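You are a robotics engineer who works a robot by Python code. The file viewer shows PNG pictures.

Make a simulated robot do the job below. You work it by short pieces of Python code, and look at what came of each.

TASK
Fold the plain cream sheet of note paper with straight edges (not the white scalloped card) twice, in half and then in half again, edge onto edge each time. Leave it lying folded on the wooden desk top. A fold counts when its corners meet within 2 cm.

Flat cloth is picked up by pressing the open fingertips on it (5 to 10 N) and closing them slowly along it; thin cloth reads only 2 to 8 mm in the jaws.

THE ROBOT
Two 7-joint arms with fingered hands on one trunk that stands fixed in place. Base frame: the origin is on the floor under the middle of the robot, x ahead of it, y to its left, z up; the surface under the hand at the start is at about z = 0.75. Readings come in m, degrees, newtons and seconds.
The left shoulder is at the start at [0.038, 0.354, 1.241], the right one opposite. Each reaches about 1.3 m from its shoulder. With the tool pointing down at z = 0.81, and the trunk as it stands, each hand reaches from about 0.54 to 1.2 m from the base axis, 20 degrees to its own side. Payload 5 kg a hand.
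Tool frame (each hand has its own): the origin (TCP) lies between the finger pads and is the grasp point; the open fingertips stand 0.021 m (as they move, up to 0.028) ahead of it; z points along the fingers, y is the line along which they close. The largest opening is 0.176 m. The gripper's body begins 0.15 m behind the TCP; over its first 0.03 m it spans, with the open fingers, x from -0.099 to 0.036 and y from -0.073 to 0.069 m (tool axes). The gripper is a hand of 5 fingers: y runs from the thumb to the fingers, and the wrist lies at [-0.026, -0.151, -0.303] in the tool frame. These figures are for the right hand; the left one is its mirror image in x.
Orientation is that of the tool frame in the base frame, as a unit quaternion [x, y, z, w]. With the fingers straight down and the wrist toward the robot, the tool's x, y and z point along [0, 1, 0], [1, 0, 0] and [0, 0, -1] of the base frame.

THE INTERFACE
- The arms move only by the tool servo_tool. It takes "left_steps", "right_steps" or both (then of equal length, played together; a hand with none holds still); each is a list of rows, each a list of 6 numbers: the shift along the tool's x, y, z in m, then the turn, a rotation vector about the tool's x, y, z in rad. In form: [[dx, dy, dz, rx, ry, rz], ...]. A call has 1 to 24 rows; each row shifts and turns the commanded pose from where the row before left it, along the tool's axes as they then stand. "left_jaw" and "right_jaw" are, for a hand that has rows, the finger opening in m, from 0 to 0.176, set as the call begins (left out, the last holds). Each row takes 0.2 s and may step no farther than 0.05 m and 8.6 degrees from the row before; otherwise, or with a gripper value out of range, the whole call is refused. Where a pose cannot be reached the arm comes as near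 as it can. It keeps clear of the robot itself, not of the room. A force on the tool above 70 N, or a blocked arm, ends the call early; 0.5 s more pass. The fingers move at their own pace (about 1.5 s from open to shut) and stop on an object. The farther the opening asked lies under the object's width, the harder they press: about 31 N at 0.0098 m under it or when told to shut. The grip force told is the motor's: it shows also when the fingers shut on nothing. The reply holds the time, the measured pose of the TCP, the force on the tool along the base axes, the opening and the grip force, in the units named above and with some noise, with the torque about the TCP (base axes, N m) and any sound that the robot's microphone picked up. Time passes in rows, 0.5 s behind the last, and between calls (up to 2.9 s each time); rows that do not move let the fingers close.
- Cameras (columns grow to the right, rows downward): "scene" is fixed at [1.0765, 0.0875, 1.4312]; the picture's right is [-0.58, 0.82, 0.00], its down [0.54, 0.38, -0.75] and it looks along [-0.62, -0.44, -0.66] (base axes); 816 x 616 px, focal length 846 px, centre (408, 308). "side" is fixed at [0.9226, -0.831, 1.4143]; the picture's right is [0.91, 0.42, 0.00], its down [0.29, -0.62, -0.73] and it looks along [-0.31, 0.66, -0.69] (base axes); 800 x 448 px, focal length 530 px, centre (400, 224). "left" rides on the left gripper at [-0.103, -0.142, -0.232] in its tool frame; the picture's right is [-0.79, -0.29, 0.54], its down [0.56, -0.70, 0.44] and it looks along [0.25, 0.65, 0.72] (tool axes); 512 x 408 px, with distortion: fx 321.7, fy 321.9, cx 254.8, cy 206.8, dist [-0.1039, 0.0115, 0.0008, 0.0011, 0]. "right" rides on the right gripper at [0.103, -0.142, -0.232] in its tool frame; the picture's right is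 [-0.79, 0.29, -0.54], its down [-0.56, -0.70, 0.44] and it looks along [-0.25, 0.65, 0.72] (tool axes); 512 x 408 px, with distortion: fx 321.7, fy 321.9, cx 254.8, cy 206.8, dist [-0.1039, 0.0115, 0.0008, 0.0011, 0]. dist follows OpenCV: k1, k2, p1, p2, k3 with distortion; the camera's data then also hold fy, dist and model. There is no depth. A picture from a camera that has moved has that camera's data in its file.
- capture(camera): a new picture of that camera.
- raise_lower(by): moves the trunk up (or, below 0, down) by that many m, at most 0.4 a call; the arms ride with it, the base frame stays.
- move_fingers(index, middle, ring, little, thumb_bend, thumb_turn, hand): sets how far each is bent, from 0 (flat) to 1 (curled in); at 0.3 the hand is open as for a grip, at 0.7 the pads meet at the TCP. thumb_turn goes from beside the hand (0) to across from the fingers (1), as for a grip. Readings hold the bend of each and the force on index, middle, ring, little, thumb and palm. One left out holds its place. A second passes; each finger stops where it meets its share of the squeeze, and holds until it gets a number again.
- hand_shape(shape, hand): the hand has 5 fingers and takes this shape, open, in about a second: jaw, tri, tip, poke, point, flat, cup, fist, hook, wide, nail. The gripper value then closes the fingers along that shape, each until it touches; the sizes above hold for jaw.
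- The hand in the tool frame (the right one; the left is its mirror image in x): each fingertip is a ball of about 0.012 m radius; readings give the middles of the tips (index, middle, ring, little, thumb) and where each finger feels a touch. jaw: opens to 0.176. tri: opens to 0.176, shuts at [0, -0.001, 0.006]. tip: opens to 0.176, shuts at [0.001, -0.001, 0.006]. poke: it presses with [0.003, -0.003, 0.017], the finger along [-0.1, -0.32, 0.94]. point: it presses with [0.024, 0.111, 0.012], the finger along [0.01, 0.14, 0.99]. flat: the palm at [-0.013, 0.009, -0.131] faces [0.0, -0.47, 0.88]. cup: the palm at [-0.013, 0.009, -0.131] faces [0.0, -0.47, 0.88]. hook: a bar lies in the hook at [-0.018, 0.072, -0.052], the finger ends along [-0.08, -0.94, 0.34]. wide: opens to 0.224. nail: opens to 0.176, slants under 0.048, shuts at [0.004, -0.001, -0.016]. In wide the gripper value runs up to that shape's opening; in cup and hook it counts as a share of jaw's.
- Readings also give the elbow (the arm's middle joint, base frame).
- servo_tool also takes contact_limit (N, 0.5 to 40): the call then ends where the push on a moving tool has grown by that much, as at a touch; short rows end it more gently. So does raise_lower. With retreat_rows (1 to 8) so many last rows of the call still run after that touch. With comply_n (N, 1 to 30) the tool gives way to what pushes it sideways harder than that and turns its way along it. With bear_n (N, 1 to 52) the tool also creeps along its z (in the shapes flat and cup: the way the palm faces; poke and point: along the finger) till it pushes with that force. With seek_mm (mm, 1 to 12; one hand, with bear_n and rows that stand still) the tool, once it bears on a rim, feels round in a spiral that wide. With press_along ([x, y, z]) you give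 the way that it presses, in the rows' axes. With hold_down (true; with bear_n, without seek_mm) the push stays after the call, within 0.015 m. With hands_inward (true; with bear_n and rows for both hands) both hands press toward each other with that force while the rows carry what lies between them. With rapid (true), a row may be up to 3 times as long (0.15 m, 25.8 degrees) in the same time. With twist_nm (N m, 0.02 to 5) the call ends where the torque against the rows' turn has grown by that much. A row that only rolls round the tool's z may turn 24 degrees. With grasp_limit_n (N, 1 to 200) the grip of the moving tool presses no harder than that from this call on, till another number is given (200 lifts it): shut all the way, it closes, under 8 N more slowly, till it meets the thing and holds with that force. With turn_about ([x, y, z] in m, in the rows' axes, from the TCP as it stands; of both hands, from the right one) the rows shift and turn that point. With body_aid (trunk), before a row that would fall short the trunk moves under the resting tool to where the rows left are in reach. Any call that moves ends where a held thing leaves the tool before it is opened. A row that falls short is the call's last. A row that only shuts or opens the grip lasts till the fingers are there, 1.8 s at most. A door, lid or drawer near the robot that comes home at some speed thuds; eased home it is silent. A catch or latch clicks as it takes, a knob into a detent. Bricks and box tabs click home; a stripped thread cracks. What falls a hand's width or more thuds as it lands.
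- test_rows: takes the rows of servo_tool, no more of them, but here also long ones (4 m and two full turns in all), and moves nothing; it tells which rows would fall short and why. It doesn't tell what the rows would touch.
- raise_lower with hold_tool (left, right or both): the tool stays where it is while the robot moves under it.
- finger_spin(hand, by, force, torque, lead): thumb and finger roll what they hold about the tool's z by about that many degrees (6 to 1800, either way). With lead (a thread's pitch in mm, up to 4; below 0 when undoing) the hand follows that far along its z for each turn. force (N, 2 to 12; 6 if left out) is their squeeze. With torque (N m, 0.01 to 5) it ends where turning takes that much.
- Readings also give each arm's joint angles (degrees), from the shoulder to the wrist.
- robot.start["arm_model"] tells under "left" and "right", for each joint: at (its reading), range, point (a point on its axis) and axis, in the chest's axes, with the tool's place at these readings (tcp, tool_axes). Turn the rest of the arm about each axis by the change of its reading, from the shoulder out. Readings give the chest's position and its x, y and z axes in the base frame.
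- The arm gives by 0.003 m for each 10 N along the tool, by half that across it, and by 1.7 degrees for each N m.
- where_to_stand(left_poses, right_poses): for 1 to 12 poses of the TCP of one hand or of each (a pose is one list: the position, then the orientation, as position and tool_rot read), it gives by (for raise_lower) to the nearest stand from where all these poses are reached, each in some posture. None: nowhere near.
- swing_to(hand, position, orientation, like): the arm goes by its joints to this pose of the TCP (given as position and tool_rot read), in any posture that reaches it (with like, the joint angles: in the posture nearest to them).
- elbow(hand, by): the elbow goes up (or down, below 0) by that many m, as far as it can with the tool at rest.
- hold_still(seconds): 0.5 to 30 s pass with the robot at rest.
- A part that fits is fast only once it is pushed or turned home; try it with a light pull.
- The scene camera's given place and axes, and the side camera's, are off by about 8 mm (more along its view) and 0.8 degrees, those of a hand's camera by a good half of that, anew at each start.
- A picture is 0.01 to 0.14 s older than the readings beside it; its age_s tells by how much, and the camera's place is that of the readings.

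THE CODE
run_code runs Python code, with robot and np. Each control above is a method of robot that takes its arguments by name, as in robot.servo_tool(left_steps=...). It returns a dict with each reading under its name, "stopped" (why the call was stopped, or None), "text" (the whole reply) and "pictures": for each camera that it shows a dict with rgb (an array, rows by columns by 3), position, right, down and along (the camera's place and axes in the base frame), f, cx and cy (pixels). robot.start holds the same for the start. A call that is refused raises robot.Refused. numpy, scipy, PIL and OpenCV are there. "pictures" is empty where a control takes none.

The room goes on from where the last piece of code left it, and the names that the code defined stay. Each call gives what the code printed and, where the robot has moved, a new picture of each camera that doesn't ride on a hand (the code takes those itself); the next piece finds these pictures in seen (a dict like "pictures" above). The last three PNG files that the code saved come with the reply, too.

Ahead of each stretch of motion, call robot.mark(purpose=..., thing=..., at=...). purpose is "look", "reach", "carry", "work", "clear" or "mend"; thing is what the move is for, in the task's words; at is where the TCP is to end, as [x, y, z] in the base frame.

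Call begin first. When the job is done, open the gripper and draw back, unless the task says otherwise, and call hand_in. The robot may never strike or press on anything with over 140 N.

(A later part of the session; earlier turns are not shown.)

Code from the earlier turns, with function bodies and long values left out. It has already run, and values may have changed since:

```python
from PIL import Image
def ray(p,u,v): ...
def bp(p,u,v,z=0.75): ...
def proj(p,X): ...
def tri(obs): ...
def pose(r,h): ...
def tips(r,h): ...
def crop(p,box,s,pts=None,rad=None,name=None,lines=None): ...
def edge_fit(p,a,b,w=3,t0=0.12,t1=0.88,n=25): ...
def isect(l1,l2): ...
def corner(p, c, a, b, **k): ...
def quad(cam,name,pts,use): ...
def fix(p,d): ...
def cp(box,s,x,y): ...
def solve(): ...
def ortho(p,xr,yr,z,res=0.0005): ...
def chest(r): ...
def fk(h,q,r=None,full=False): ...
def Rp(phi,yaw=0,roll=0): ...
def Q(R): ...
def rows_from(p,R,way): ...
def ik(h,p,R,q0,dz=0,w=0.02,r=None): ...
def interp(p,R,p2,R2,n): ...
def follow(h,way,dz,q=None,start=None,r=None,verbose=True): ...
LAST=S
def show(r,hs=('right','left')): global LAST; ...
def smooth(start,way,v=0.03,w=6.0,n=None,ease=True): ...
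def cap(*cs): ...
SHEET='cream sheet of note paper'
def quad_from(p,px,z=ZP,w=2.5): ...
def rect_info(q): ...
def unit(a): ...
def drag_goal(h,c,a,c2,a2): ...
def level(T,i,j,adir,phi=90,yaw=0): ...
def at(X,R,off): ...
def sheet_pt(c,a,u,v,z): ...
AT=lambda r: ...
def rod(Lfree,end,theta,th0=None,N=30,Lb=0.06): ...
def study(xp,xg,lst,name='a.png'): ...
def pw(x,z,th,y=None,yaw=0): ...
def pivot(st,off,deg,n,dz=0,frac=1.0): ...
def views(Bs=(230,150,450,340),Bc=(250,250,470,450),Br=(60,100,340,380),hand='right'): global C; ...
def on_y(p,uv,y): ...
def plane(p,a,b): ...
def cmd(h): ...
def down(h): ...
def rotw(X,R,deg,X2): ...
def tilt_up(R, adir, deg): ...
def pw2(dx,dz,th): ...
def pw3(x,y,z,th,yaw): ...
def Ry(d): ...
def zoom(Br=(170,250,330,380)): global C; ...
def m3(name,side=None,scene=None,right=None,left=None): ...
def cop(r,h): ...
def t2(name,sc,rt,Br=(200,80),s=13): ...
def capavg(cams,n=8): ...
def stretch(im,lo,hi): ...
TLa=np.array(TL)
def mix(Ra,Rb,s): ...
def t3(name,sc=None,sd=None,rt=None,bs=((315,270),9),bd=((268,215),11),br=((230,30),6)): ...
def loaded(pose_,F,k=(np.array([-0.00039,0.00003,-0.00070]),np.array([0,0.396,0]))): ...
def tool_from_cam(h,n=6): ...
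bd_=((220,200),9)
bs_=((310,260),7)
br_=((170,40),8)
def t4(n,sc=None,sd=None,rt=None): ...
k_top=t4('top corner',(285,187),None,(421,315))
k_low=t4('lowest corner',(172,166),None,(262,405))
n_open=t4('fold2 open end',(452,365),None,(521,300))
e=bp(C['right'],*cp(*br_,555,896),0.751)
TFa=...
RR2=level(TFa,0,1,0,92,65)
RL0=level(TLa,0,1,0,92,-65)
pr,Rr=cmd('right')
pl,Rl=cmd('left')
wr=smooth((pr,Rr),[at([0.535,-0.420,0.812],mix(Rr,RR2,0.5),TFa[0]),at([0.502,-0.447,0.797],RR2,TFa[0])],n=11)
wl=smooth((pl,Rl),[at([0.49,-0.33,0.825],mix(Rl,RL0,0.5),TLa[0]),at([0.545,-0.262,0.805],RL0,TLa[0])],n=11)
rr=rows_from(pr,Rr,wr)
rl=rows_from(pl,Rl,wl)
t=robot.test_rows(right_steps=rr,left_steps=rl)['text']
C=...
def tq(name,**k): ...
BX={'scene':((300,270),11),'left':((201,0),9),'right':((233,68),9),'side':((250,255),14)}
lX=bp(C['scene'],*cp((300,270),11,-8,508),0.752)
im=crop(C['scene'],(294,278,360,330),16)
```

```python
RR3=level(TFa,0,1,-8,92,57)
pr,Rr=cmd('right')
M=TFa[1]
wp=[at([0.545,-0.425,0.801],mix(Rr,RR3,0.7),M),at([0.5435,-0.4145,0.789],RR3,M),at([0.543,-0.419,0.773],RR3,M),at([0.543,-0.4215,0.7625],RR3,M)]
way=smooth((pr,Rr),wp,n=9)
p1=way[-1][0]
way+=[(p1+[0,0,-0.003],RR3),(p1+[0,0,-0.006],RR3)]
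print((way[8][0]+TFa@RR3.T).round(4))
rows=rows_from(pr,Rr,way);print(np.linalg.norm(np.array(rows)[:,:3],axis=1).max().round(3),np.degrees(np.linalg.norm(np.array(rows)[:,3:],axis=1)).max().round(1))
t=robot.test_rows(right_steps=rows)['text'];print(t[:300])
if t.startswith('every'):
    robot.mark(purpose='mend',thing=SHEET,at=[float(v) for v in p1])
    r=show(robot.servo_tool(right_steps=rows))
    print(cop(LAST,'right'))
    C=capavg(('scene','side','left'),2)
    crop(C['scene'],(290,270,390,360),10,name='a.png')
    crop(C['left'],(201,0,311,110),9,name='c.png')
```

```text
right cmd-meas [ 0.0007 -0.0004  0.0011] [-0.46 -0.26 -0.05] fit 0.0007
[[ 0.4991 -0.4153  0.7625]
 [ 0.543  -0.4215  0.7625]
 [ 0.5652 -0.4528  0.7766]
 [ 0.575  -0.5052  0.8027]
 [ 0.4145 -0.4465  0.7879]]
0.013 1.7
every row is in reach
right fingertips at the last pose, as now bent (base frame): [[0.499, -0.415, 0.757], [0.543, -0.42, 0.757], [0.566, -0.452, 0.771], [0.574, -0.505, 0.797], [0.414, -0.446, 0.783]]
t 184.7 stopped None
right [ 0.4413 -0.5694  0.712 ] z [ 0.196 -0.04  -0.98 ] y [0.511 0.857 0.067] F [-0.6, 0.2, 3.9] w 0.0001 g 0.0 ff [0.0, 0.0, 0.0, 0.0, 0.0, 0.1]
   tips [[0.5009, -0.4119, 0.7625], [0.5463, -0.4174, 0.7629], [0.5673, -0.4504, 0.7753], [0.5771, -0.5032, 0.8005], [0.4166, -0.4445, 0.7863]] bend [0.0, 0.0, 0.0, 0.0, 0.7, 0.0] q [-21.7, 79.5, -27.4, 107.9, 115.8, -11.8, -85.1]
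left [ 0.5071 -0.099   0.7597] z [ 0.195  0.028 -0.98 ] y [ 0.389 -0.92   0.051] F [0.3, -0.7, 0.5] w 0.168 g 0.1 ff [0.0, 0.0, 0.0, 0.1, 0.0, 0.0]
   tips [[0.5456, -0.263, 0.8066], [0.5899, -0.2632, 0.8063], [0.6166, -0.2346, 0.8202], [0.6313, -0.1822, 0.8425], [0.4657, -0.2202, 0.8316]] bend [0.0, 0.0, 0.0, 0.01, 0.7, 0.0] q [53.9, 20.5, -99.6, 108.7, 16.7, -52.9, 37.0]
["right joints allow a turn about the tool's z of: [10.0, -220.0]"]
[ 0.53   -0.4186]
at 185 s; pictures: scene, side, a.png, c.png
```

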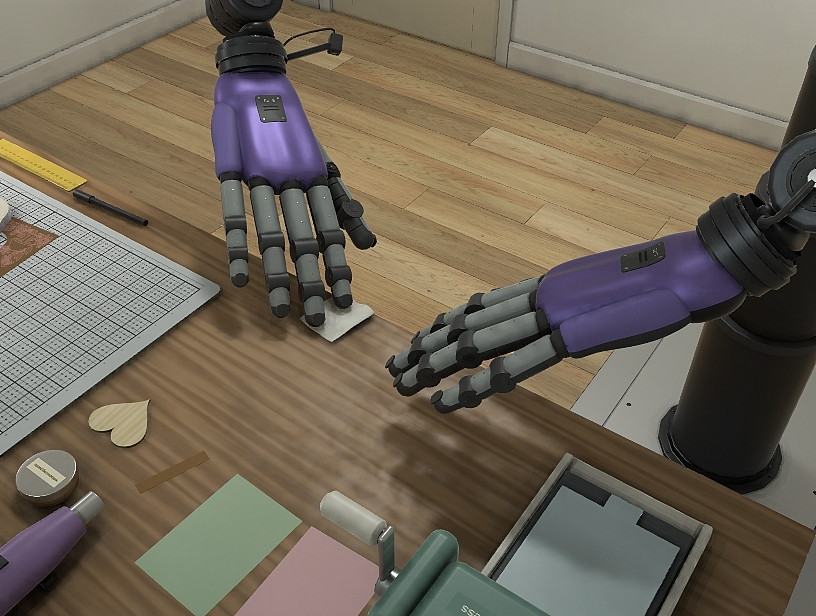

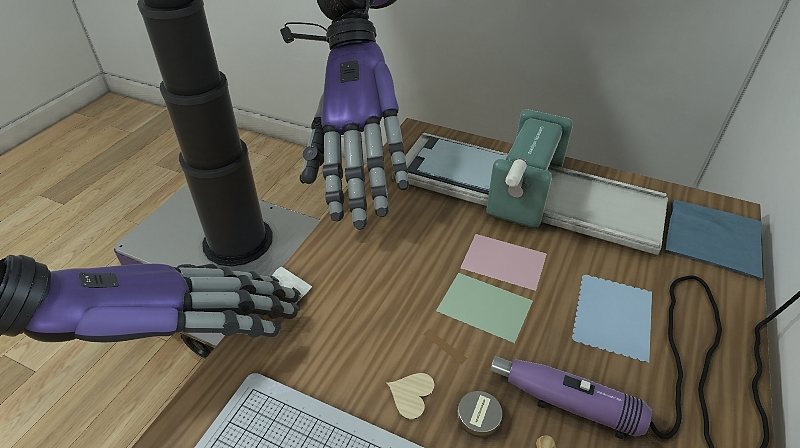

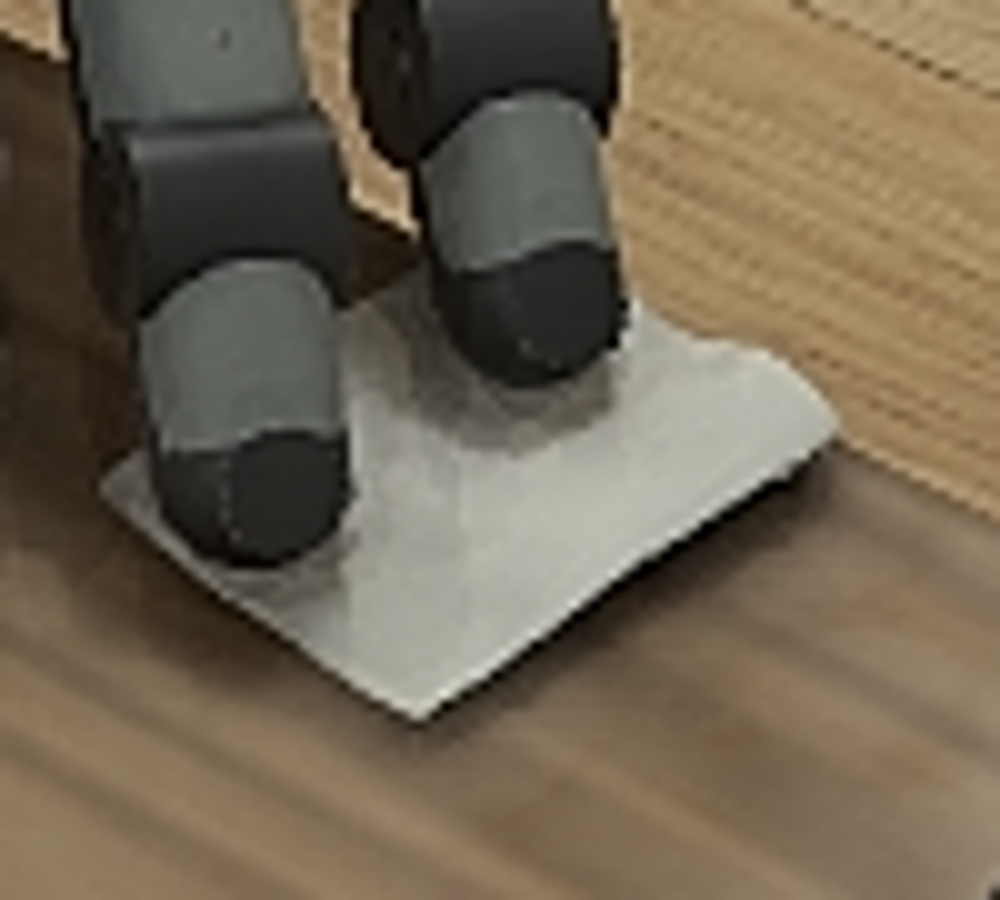

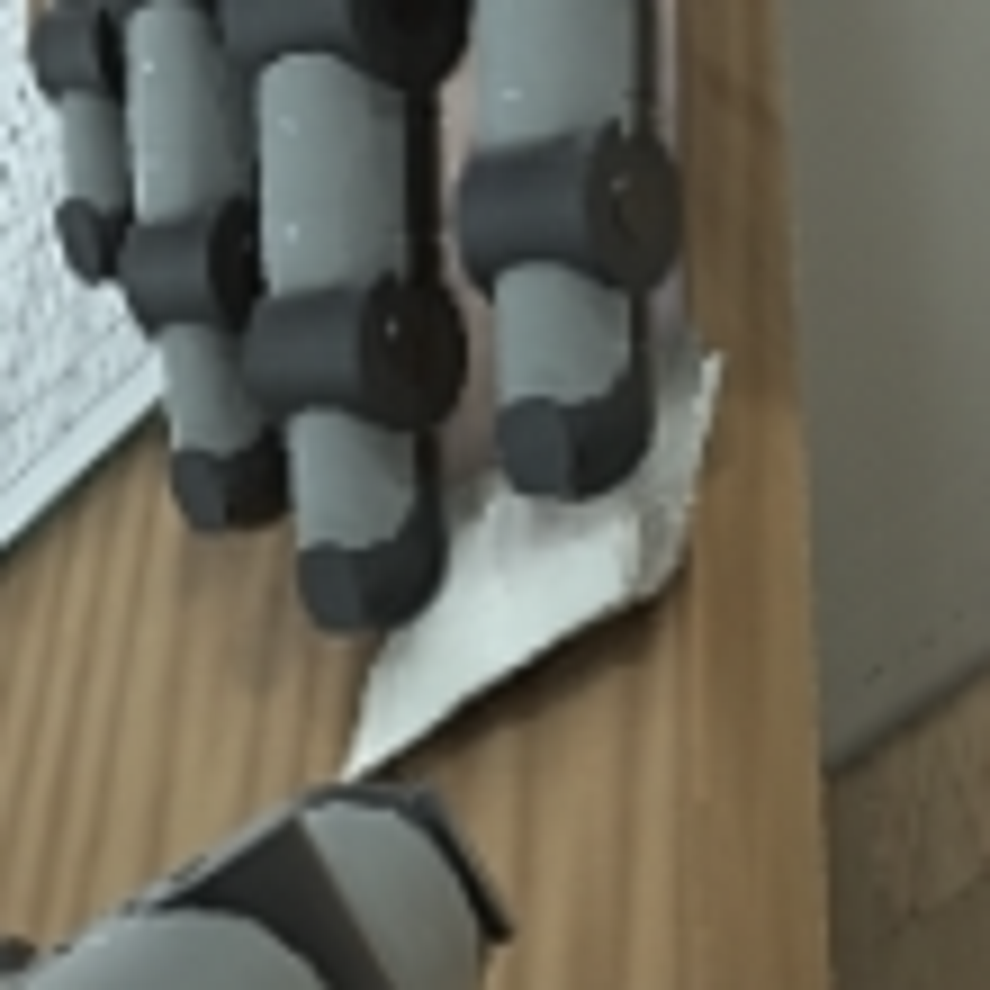

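```python
pr,Rr=cmd('right');pl,Rl=cmd('left')
m0=pr+Rr@M;print(m0)
wp=[at([m0[0]+0.022,m0[1]+0.012,m0[2]-0.0015],mix(Rr,RR2,0.25),M),at([0.606,-0.366,m0[2]-0.002],RR2,M)]
wr=smooth((pr,Rr),wp,n=12)
wl=smooth((pl,Rl),[at([0.565,-0.290,0.795],RL0,TLa[0])],n=12)
rr=rows_from(pr,Rr,wr);rl=rows_from(pl,Rl,wl)
t=robot.test_rows(right_steps=rr,left_steps=rl)['text'];print(t[:500])
if t.startswith('every'):
    robot.mark(purpose='carry',thing=SHEET,at=[float(v) for v in wr[-1][0]])
    r=show(robot.servo_tool(right_steps=rr,left_steps=rl))
    C=capavg(('scene','side','left'),3)
    X0=np.array([0.58,-0.355,0.755]);BX={}
    for c,nm,w,s in (('scene','a.png',50,10),('side','b.png',35,14),('left','c.png',55,9)):
        uv=proj(C[c],X0)[0];B=(int(uv[0])-w,int(uv[1])-w);BX[c]=(B,s)
        crop(C[c],(*B,B[0]+2*w,B[1]+2*w),s,name=nm)
    print(BX)
```

```text
right cmd-meas [-0.0031 -0.0018 -0.0023] [-0.66  0.27 -0.35] fit 0.0011
left cmd-meas [-0.0011  0.0009 -0.002 ] [-0.16 -0.15 -0.05] fit 0.0005
[ 0.5432 -0.4207  0.7573]
every row is in reach
left fingertips at the last pose, as now bent (base frame): [[0.565, -0.29, 0.795], [0.61, -0.291, 0.795], [0.636, -0.262, 0.81], [0.651, -0.209, 0.832], [0.485, -0.247, 0.82]]
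right fingertips at the last pose, as now bent (base frame): [[0.562, -0.364, 0.756], [0.606, -0.364, 0.756], [0.633, -0.394, 0.77], [0.649, -0.444, 0.796], [0.482, -0.409, 0.781]]
t 187.6 stopped None
right [ 0.5259 -0.5277  0.7113] z [ 0.209 -0.008 -0.978] y [0.38  0.922 0.074] F [-0.3, -0.5, 4.4] w 0.1678 g 0.2 ff [0.0, 0.0, 0.0, 0.1, 0.0, 0.0]
   tips [[0.5629, -0.365, 0.762], [0.6051, -0.3631, 0.7615], [0.6327, -0.3919, 0.7762], [0.6498, -0.4429, 0.8014], [0.4826, -0.408, 0.7856]] bend [0.0, 0.0, 0.0, 0.0, 0.7, 0.0] q [-1.9, 69.6, -34.3, 101.1, 101.9, -28.3, -78.4]
left [ 0.5275 -0.126   0.7481] z [ 0.198  0.033 -0.98 ] y [ 0.389 -0.92   0.048] F [0.1, 0.5, 0.0] w 0.168 g 0.0 ff [0.1, 0.0, 0.1, 0.0, 0.0, 0.0]
   tips [[0.5659, -0.2902, 0.7943], [0.6102, -0.2904, 0.7942], [0.6369, -0.2618, 0.8083], [0.6515, -0.2096, 0.8309], [0.4859, -0.2476, 0.8193]] bend [0.0, 0.0, 0.0, 0.02, 0.7, 0.0] q [54.2, 16.9, -99.6, 103.4, 17.8, -51.5, 36.2]
["left joints allow a turn about the tool's z of: [40.0, -120.0]", "right joints allow a turn about the tool's z of: [10.0, -210.0]"]
{'scene': ((288, 309), 10), 'side': ((294, 243), 14), 'left': ((173, 53), 9)}
at 188 s; pictures: scene, side, a.png, b.png, c.png
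```

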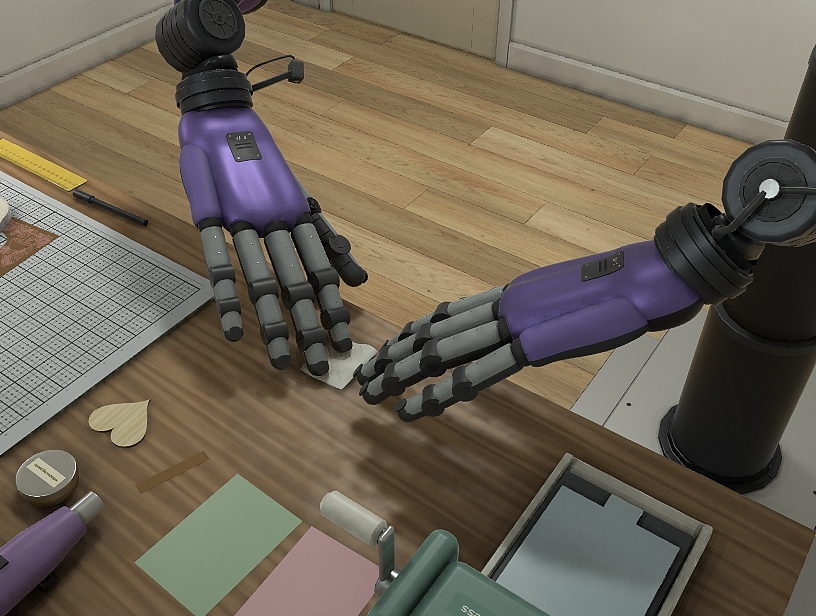

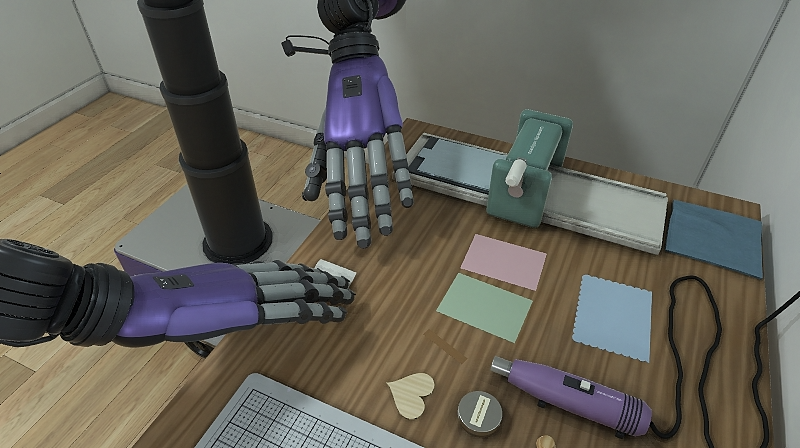

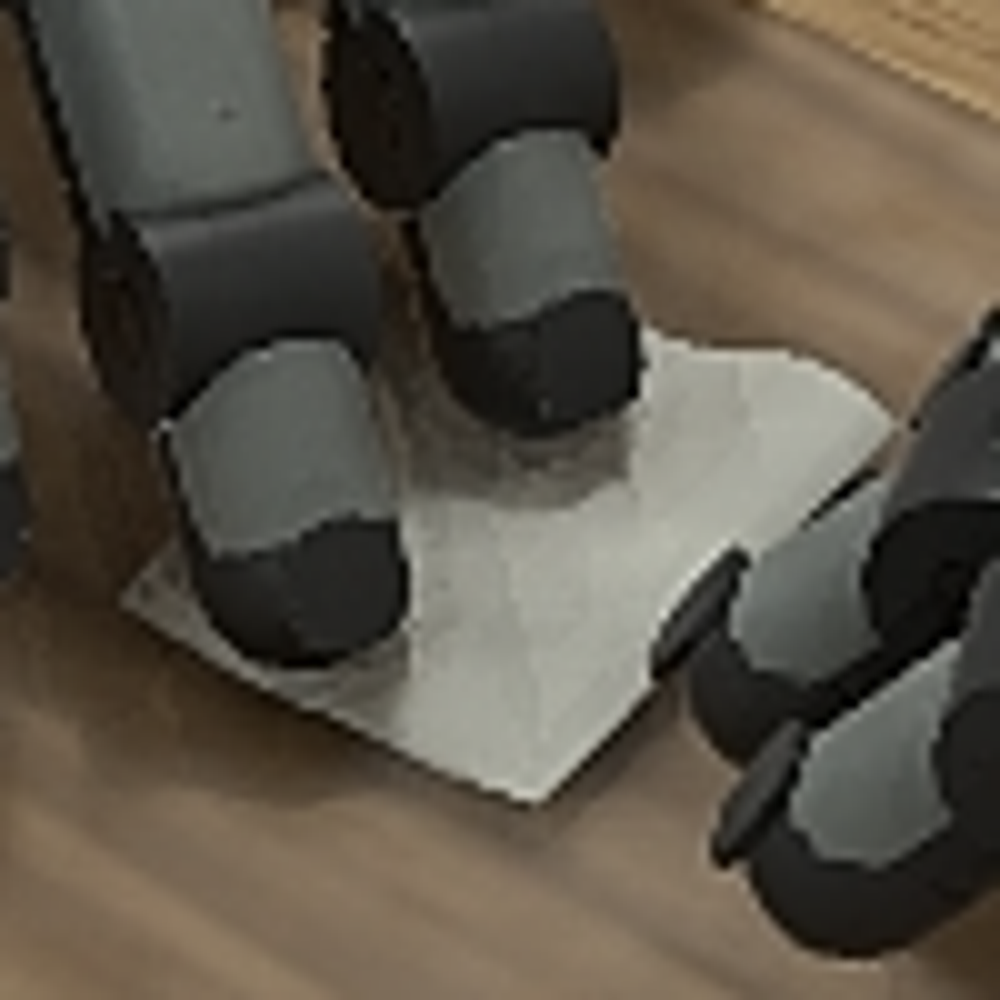

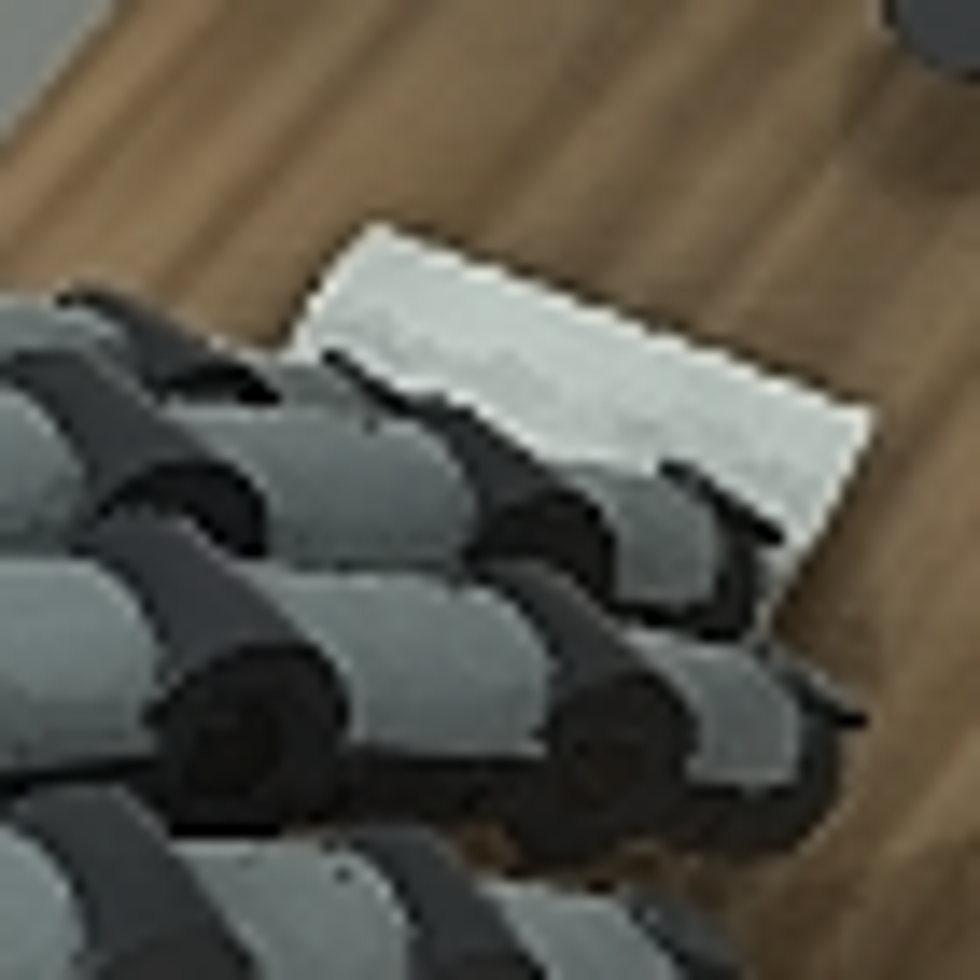

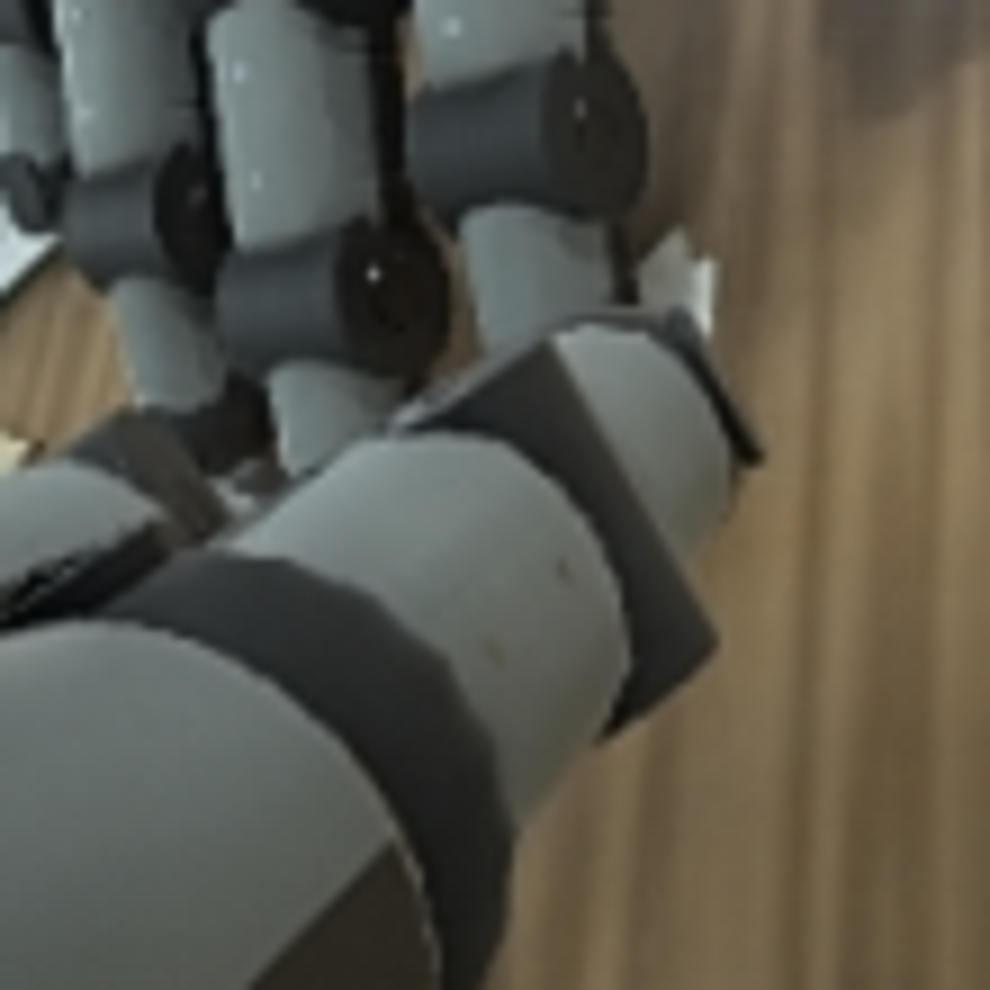

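```python
nX=tq('cross',scene=(535,806),side=(878,412))
nO=tq('nose open',scene=(897,425),side=(375,222))
lX=bp(C['scene'],*cp(*BX['scene'],120,603),0.752);print(lX,np.linalg.norm(lX-nX))
print('open edge',[on_y(C['scene'],cp(*BX['scene'],*uv),0)[0:0] for uv in []])
def on_x(p,uv,x):
    o,d=ray(p,*uv);return o+d*(x-o[0])/d[0]
for uv in [(897,425),(840,380),(790,352),(700,350),(645,325)]: print(on_x(C['scene'],cp(*BX['scene'],*uv),0.547).round(4))
print(np.degrees(np.arctan2(*(nX-nO)[[1,0]])),np.linalg.norm(nX-nO))
```

```text
cross [ 0.6129 -0.3251  0.7552] [0.0006 0.0006]
nose open [ 0.5455 -0.3262  0.7588] [0.0007 0.0007]
[ 0.6144 -0.3841  0.752 ] 0.05907941321866724
open edge []
[ 0.547  -0.3255  0.7596]
[ 0.547  -0.3336  0.7622]
[ 0.547  -0.3407  0.7626]
[ 0.547  -0.354   0.7553]
[ 0.547  -0.3621  0.7548]
0.9019952225779199 0.06753865765294807
at 188 s; pictures: none, as the robot has not moved
```

```python
pr,Rr=cmd('right');pl,Rl=cmd('left')
I=TLa[0]
RLd=level(TLa,0,1,1,92,-64)
wl=smooth((pl,Rl),[at([0.549,-0.322,0.778],RLd,I),at([0.5475,-0.3305,0.7625],RLd,I)],n=7)
p1=wl[-1][0]
wl+=[(p1+[0,0,-z],RLd) for z in (0.003,0.005,0.006,0.007,0.008,0.009,0.010,0.011,0.012)]
m0=pr+Rr@M
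wr=[(pr,Rr)]*8+smooth((pr,Rr),[at([m0[0],m0[1]-0.002,0.775],Rr,M),at([0.600,-0.410,0.800],Rr,M),at([0.594,-0.455,0.808],Rr,M)],n=8)
rr=rows_from(pr,Rr,wr);rl=rows_from(pl,Rl,wl)
t=robot.test_rows(right_steps=rr,left_steps=rl)['text'];print(t[:500])
if t.startswith('every'):
    robot.mark(purpose='work',thing=SHEET,at=[float(v) for v in p1])
    r=show(robot.servo_tool(right_steps=rr,left_steps=rl))
    r=show(robot.servo_tool(left_steps=[[0]*6]*8,bear_n=20,press_along=down('left')),('left',))
    print(cop(LAST,'left'))
def look(X0=np.array([0.58,-0.355,0.755]),cams=(('scene',50,10),('side',35,14),('right',50,10)),n=3):
    global C,BX
    C=capavg([c for c,_,_ in cams],n);BX={}
    for (c,w,s),nm in zip(cams,('a.png','b.png','c.png')):
        uv=proj(C[c],X0)[0];B=(int(uv[0])-w,int(uv[1])-w);BX[c]=(B,s)
        crop(C[c],(*B,B[0]+2*w,B[1]+2*w),s,name=nm)
    print(BX)
look()
```

```text
right cmd-meas [-0.0016 -0.003  -0.0021] [-1.45  0.45 -0.27] fit 0.0007
left cmd-meas [-0.      0.0001  0.0002] [-0.19 -0.29 -0.15] fit 0.0006
every row is in reach
left fingertips at the last pose, as now bent (base frame): [[0.547, -0.33, 0.75], [0.592, -0.33, 0.75], [0.618, -0.302, 0.765], [0.632, -0.249, 0.787], [0.467, -0.289, 0.776]]
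right fingertips at the last pose, as now bent (base frame): [[0.55, -0.456, 0.807], [0.593, -0.454, 0.807], [0.621, -0.483, 0.822], [0.637, -0.533, 0.848], [0.47, -0.499, 0.833]]
t 191.3 stopped None
right [ 0.512  -0.6208  0.7611] z [ 0.202 -0.026 -0.979] y [0.381 0.923 0.054] F [-0.1, 0.2, -1.0] w 0.1678 g 0.0 ff [0.1, 0.0, 0.0, 0.0, 0.1, 0.0]
   tips [[0.5489, -0.4565, 0.8072], [0.5926, -0.4568, 0.808], [0.6197, -0.4846, 0.8231], [0.6366, -0.5343, 0.8486], [0.469, -0.5002, 0.8334]] bend [0.0, 0.0, 0.0, 0.0, 0.7, 0.0] q [-10.2, 78.8, -26.3, 99.5, 120.7, -30.4, -93.1]
left [ 0.5077 -0.1702  0.7094] z [ 0.213  0.005 -0.977] y [ 0.399 -0.913  0.082] F [0.7, 1.2, 8.2] w 0.0 g 0.0 ff [0.1, 0.0, 0.0, 0.0, 0.0, 0.1]
   tips [[0.5477, -0.3323, 0.7611], [0.5907, -0.332, 0.7623], [0.6177, -0.3028, 0.7754], [0.6314, -0.2497, 0.7965], [0.4664, -0.29, 0.7838]] bend [0.0, 0.0, 0.0, 0.02, 0.7, 0.0] q [49.1, 12.6, -99.8, 97.7, 10.9, -49.7, 39.1]
["left joints allow a turn about the tool's z of: [40.0, -110.0]", "right joints allow a turn about the tool's z of: [20.0, -150.0]"]
t 193.3 stopped None
left [ 0.5088 -0.1712  0.7008] z [ 0.224 -0.041 -0.974] y [ 0.398 -0.908  0.13 ] F [0.2, 1.5, 16.5] w 0.1678 g 0.1 ff [0.3, 0.2, 0.1, 0.0, 0.1, 0.0]
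   tips [[0.5479, -0.3305, 0.7635], [0.5913, -0.3302, 0.7622], [0.6181, -0.3004, 0.7742], [0.6315, -0.2463, 0.793], [0.4667, -0.2874, 0.7802]] bend [0.0, 0.0, 0.0, 0.02, 0.7, 0.0] q [46.8, 13.6, -99.0, 97.0, 6.7, -46.5, 40.4]
["left joints allow a turn about the tool's z of: [40.0, -110.0]"]
[ 0.5725 -0.3278]
{'scene': ((288, 309), 10), 'side': ((294, 243), 14), 'right': ((232, 50), 10)}
at 193 s; pictures: scene, side, a.png, b.png, c.png
```

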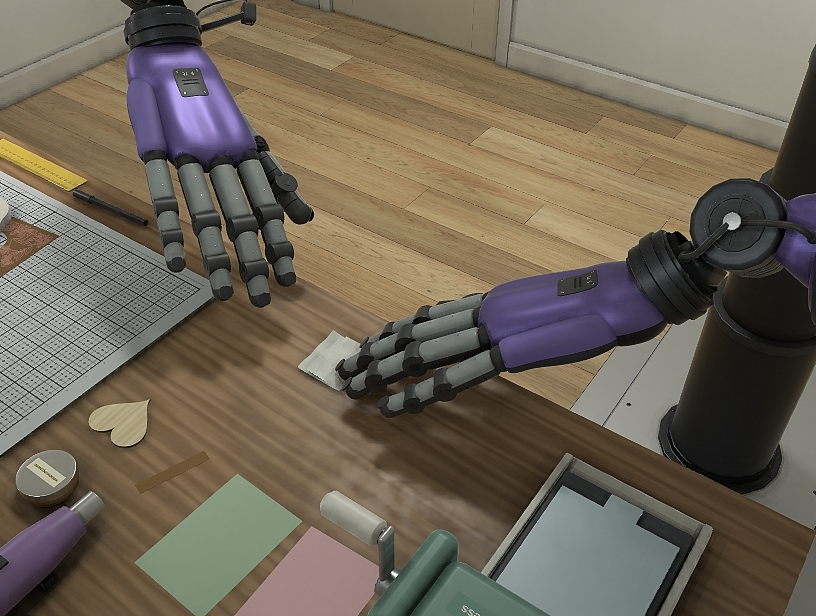

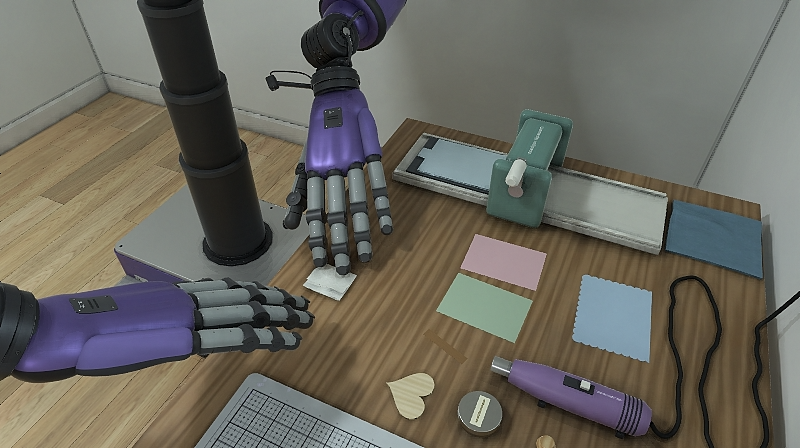

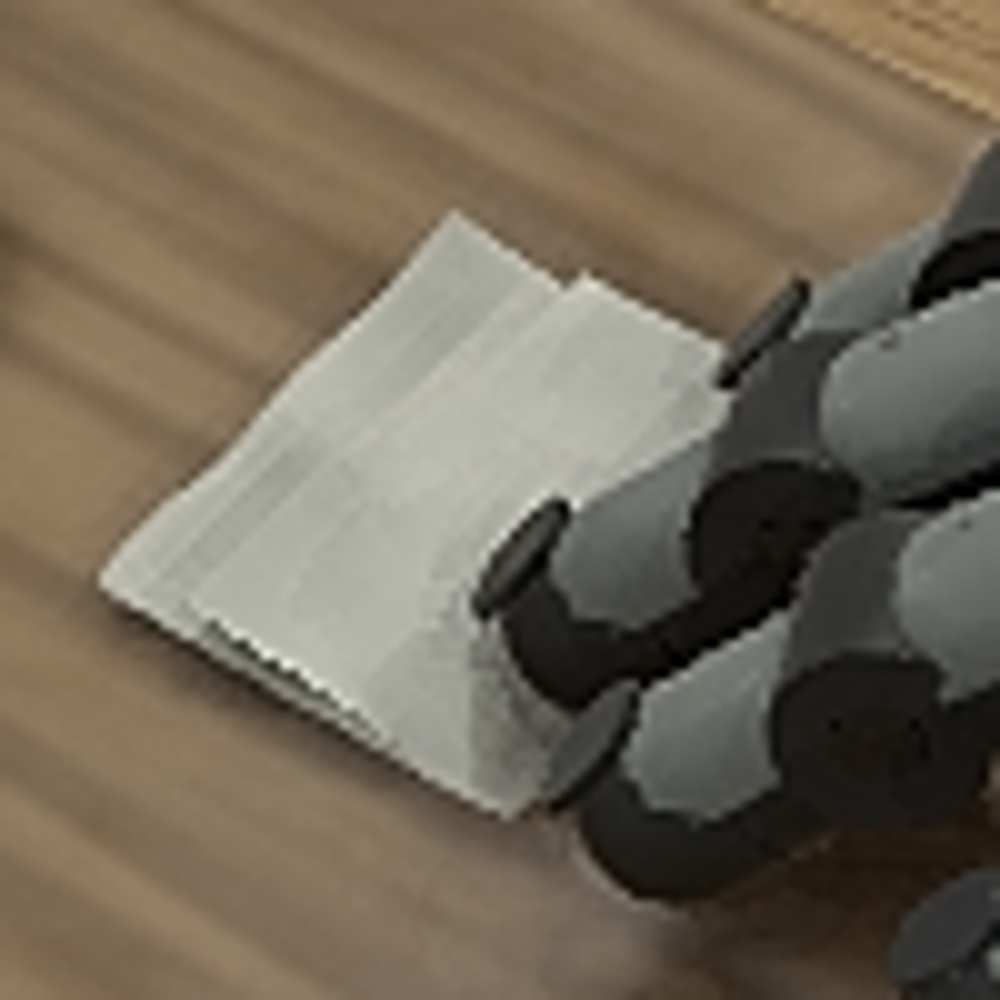

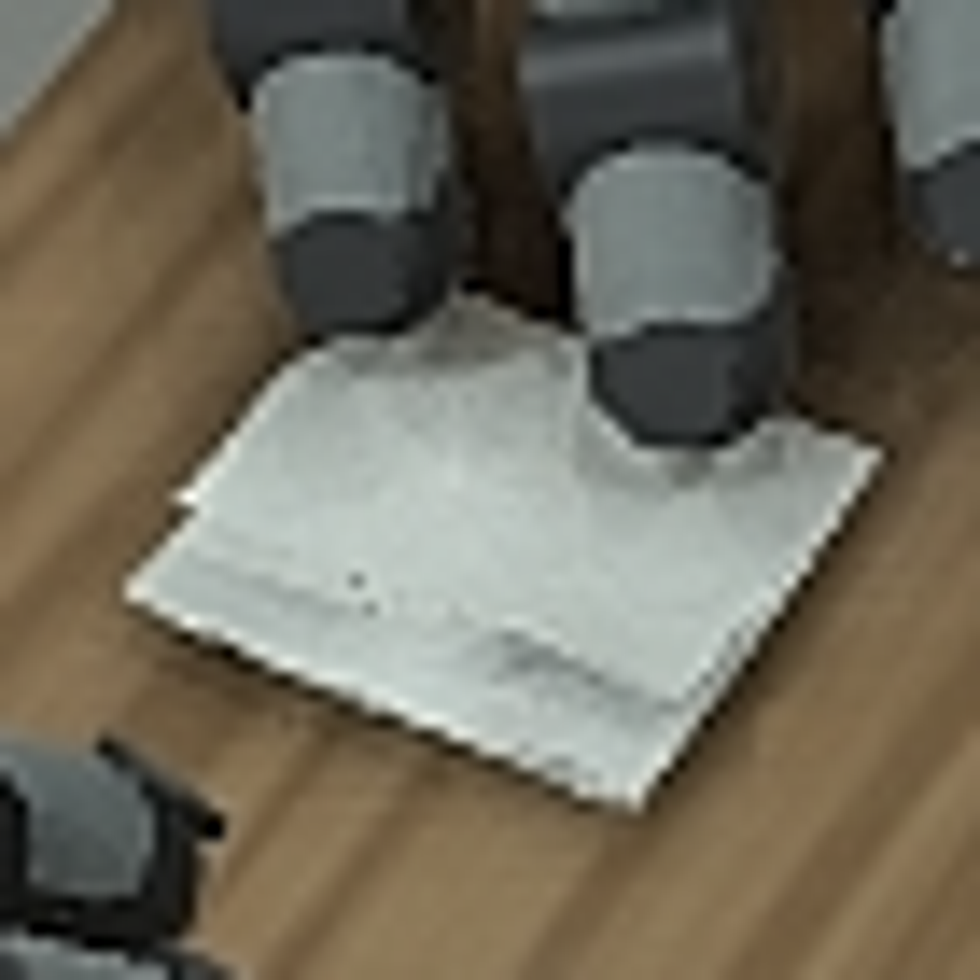

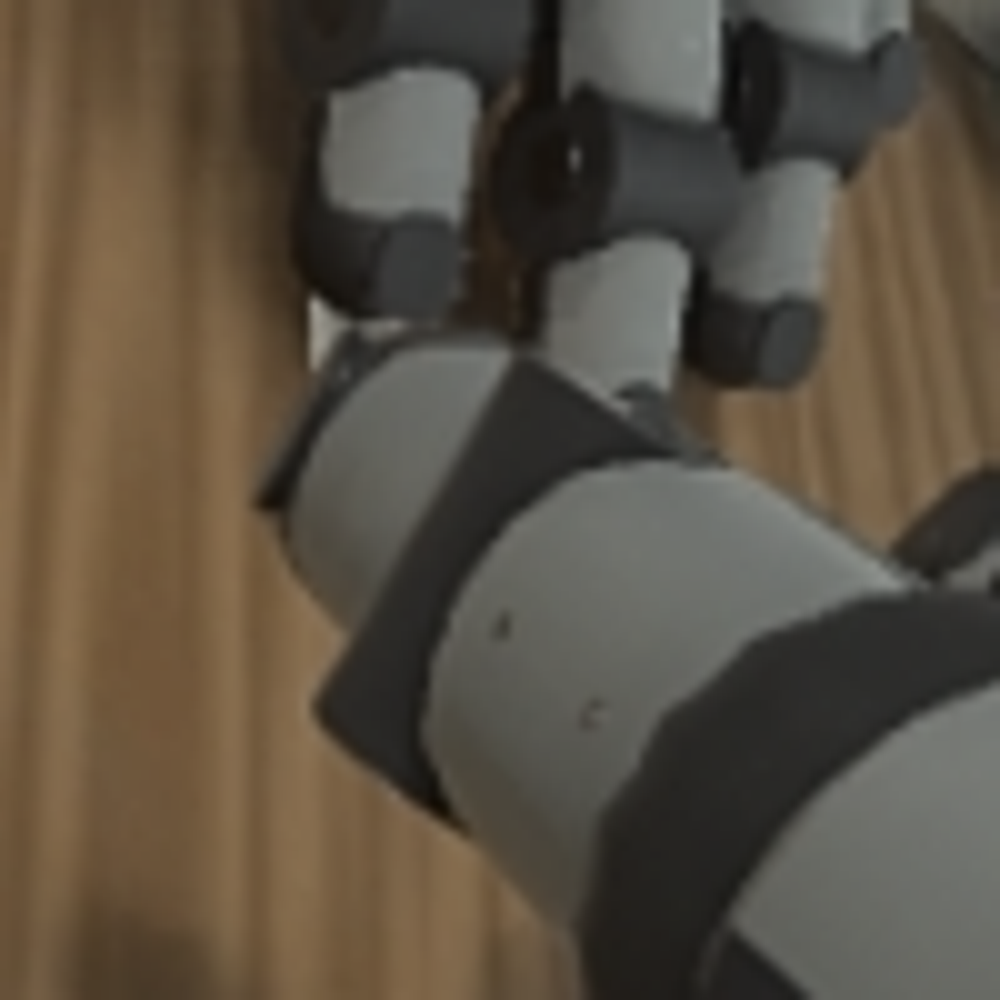

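```python
nX=tq('cross',scene=(508,820),side=(885,452))
lX=tq('low crease1 end',scene=(97,580),side=(638,812))
k2=tq('c2',scene=(455,208),side=(122,595))
k4=tq('c4',scene=(583,271),side=(172,496))
fX=tq('flap crease1 end',scene=(188,603),side=(682,712))
print('c2-c4',np.linalg.norm(k2-k4),'crease1 ends',np.linalg.norm(lX-fX))
pl,Rl=cmd('left');i0=pl+Rl@I;print(i0)
wl=smooth((pl,Rl),[at([0.5478,-0.3305,0.764],RLd,I),at([0.551,-0.3295,0.773],RLd,I),at([0.559,-0.329,0.774],RLd,I)],n=6)
robot.mark(purpose='work',thing=SHEET,at=[float(v) for v in wl[-1][0]])
r=show(robot.servo_tool(left_steps=rows_from(pl,Rl,wl)),('left',))
look()
```

```text
cross [ 0.6148 -0.3279  0.7523] [0.0001 0.0001]
low crease1 end [ 0.6147 -0.3874  0.7535] [0.0004 0.0004]
c2 [ 0.5488 -0.3887  0.7598] [0.0002 0.0002]
c4 [ 0.5453 -0.3721  0.7571] [0.0005 0.0005]
flap crease1 end [ 0.6136 -0.3747  0.7564] [0.0004 0.0004]
c2-c4 0.017230192319282068 crease1 ends 0.013036073841042616
left cmd-meas [-0.0013  0.0051 -0.0122] [ 4.79  1.42 -0.06] fit 0.0018
[ 0.5479 -0.3298  0.7336]
t 194.9 stopped None
left [ 0.5171 -0.1655  0.7278] z [ 0.19   0.042 -0.981] y [ 0.401 -0.915  0.038] F [0.9, -0.1, 0.1] w 0.1678 g 0.1 ff [0.0, 0.1, 0.1, 0.1, 0.0, 0.0]
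   tips [[0.5581, -0.3289, 0.7715], [0.6016, -0.3295, 0.7715], [0.6287, -0.3003, 0.7862], [0.6428, -0.248, 0.809], [0.4776, -0.2881, 0.7985]] bend [0.0, 0.0, 0.0, 0.02, 0.7, 0.0] q [51.3, 12.1, -98.9, 98.4, 16.1, -52.3, 36.6]
["left joints allow a turn about the tool's z of: [40.0, -110.0]"]
{'scene': ((288, 309), 10), 'side': ((294, 243), 14), 'right': ((232, 50), 10)}
at 195 s; pictures: scene, side, a.png, b.png, c.png
```

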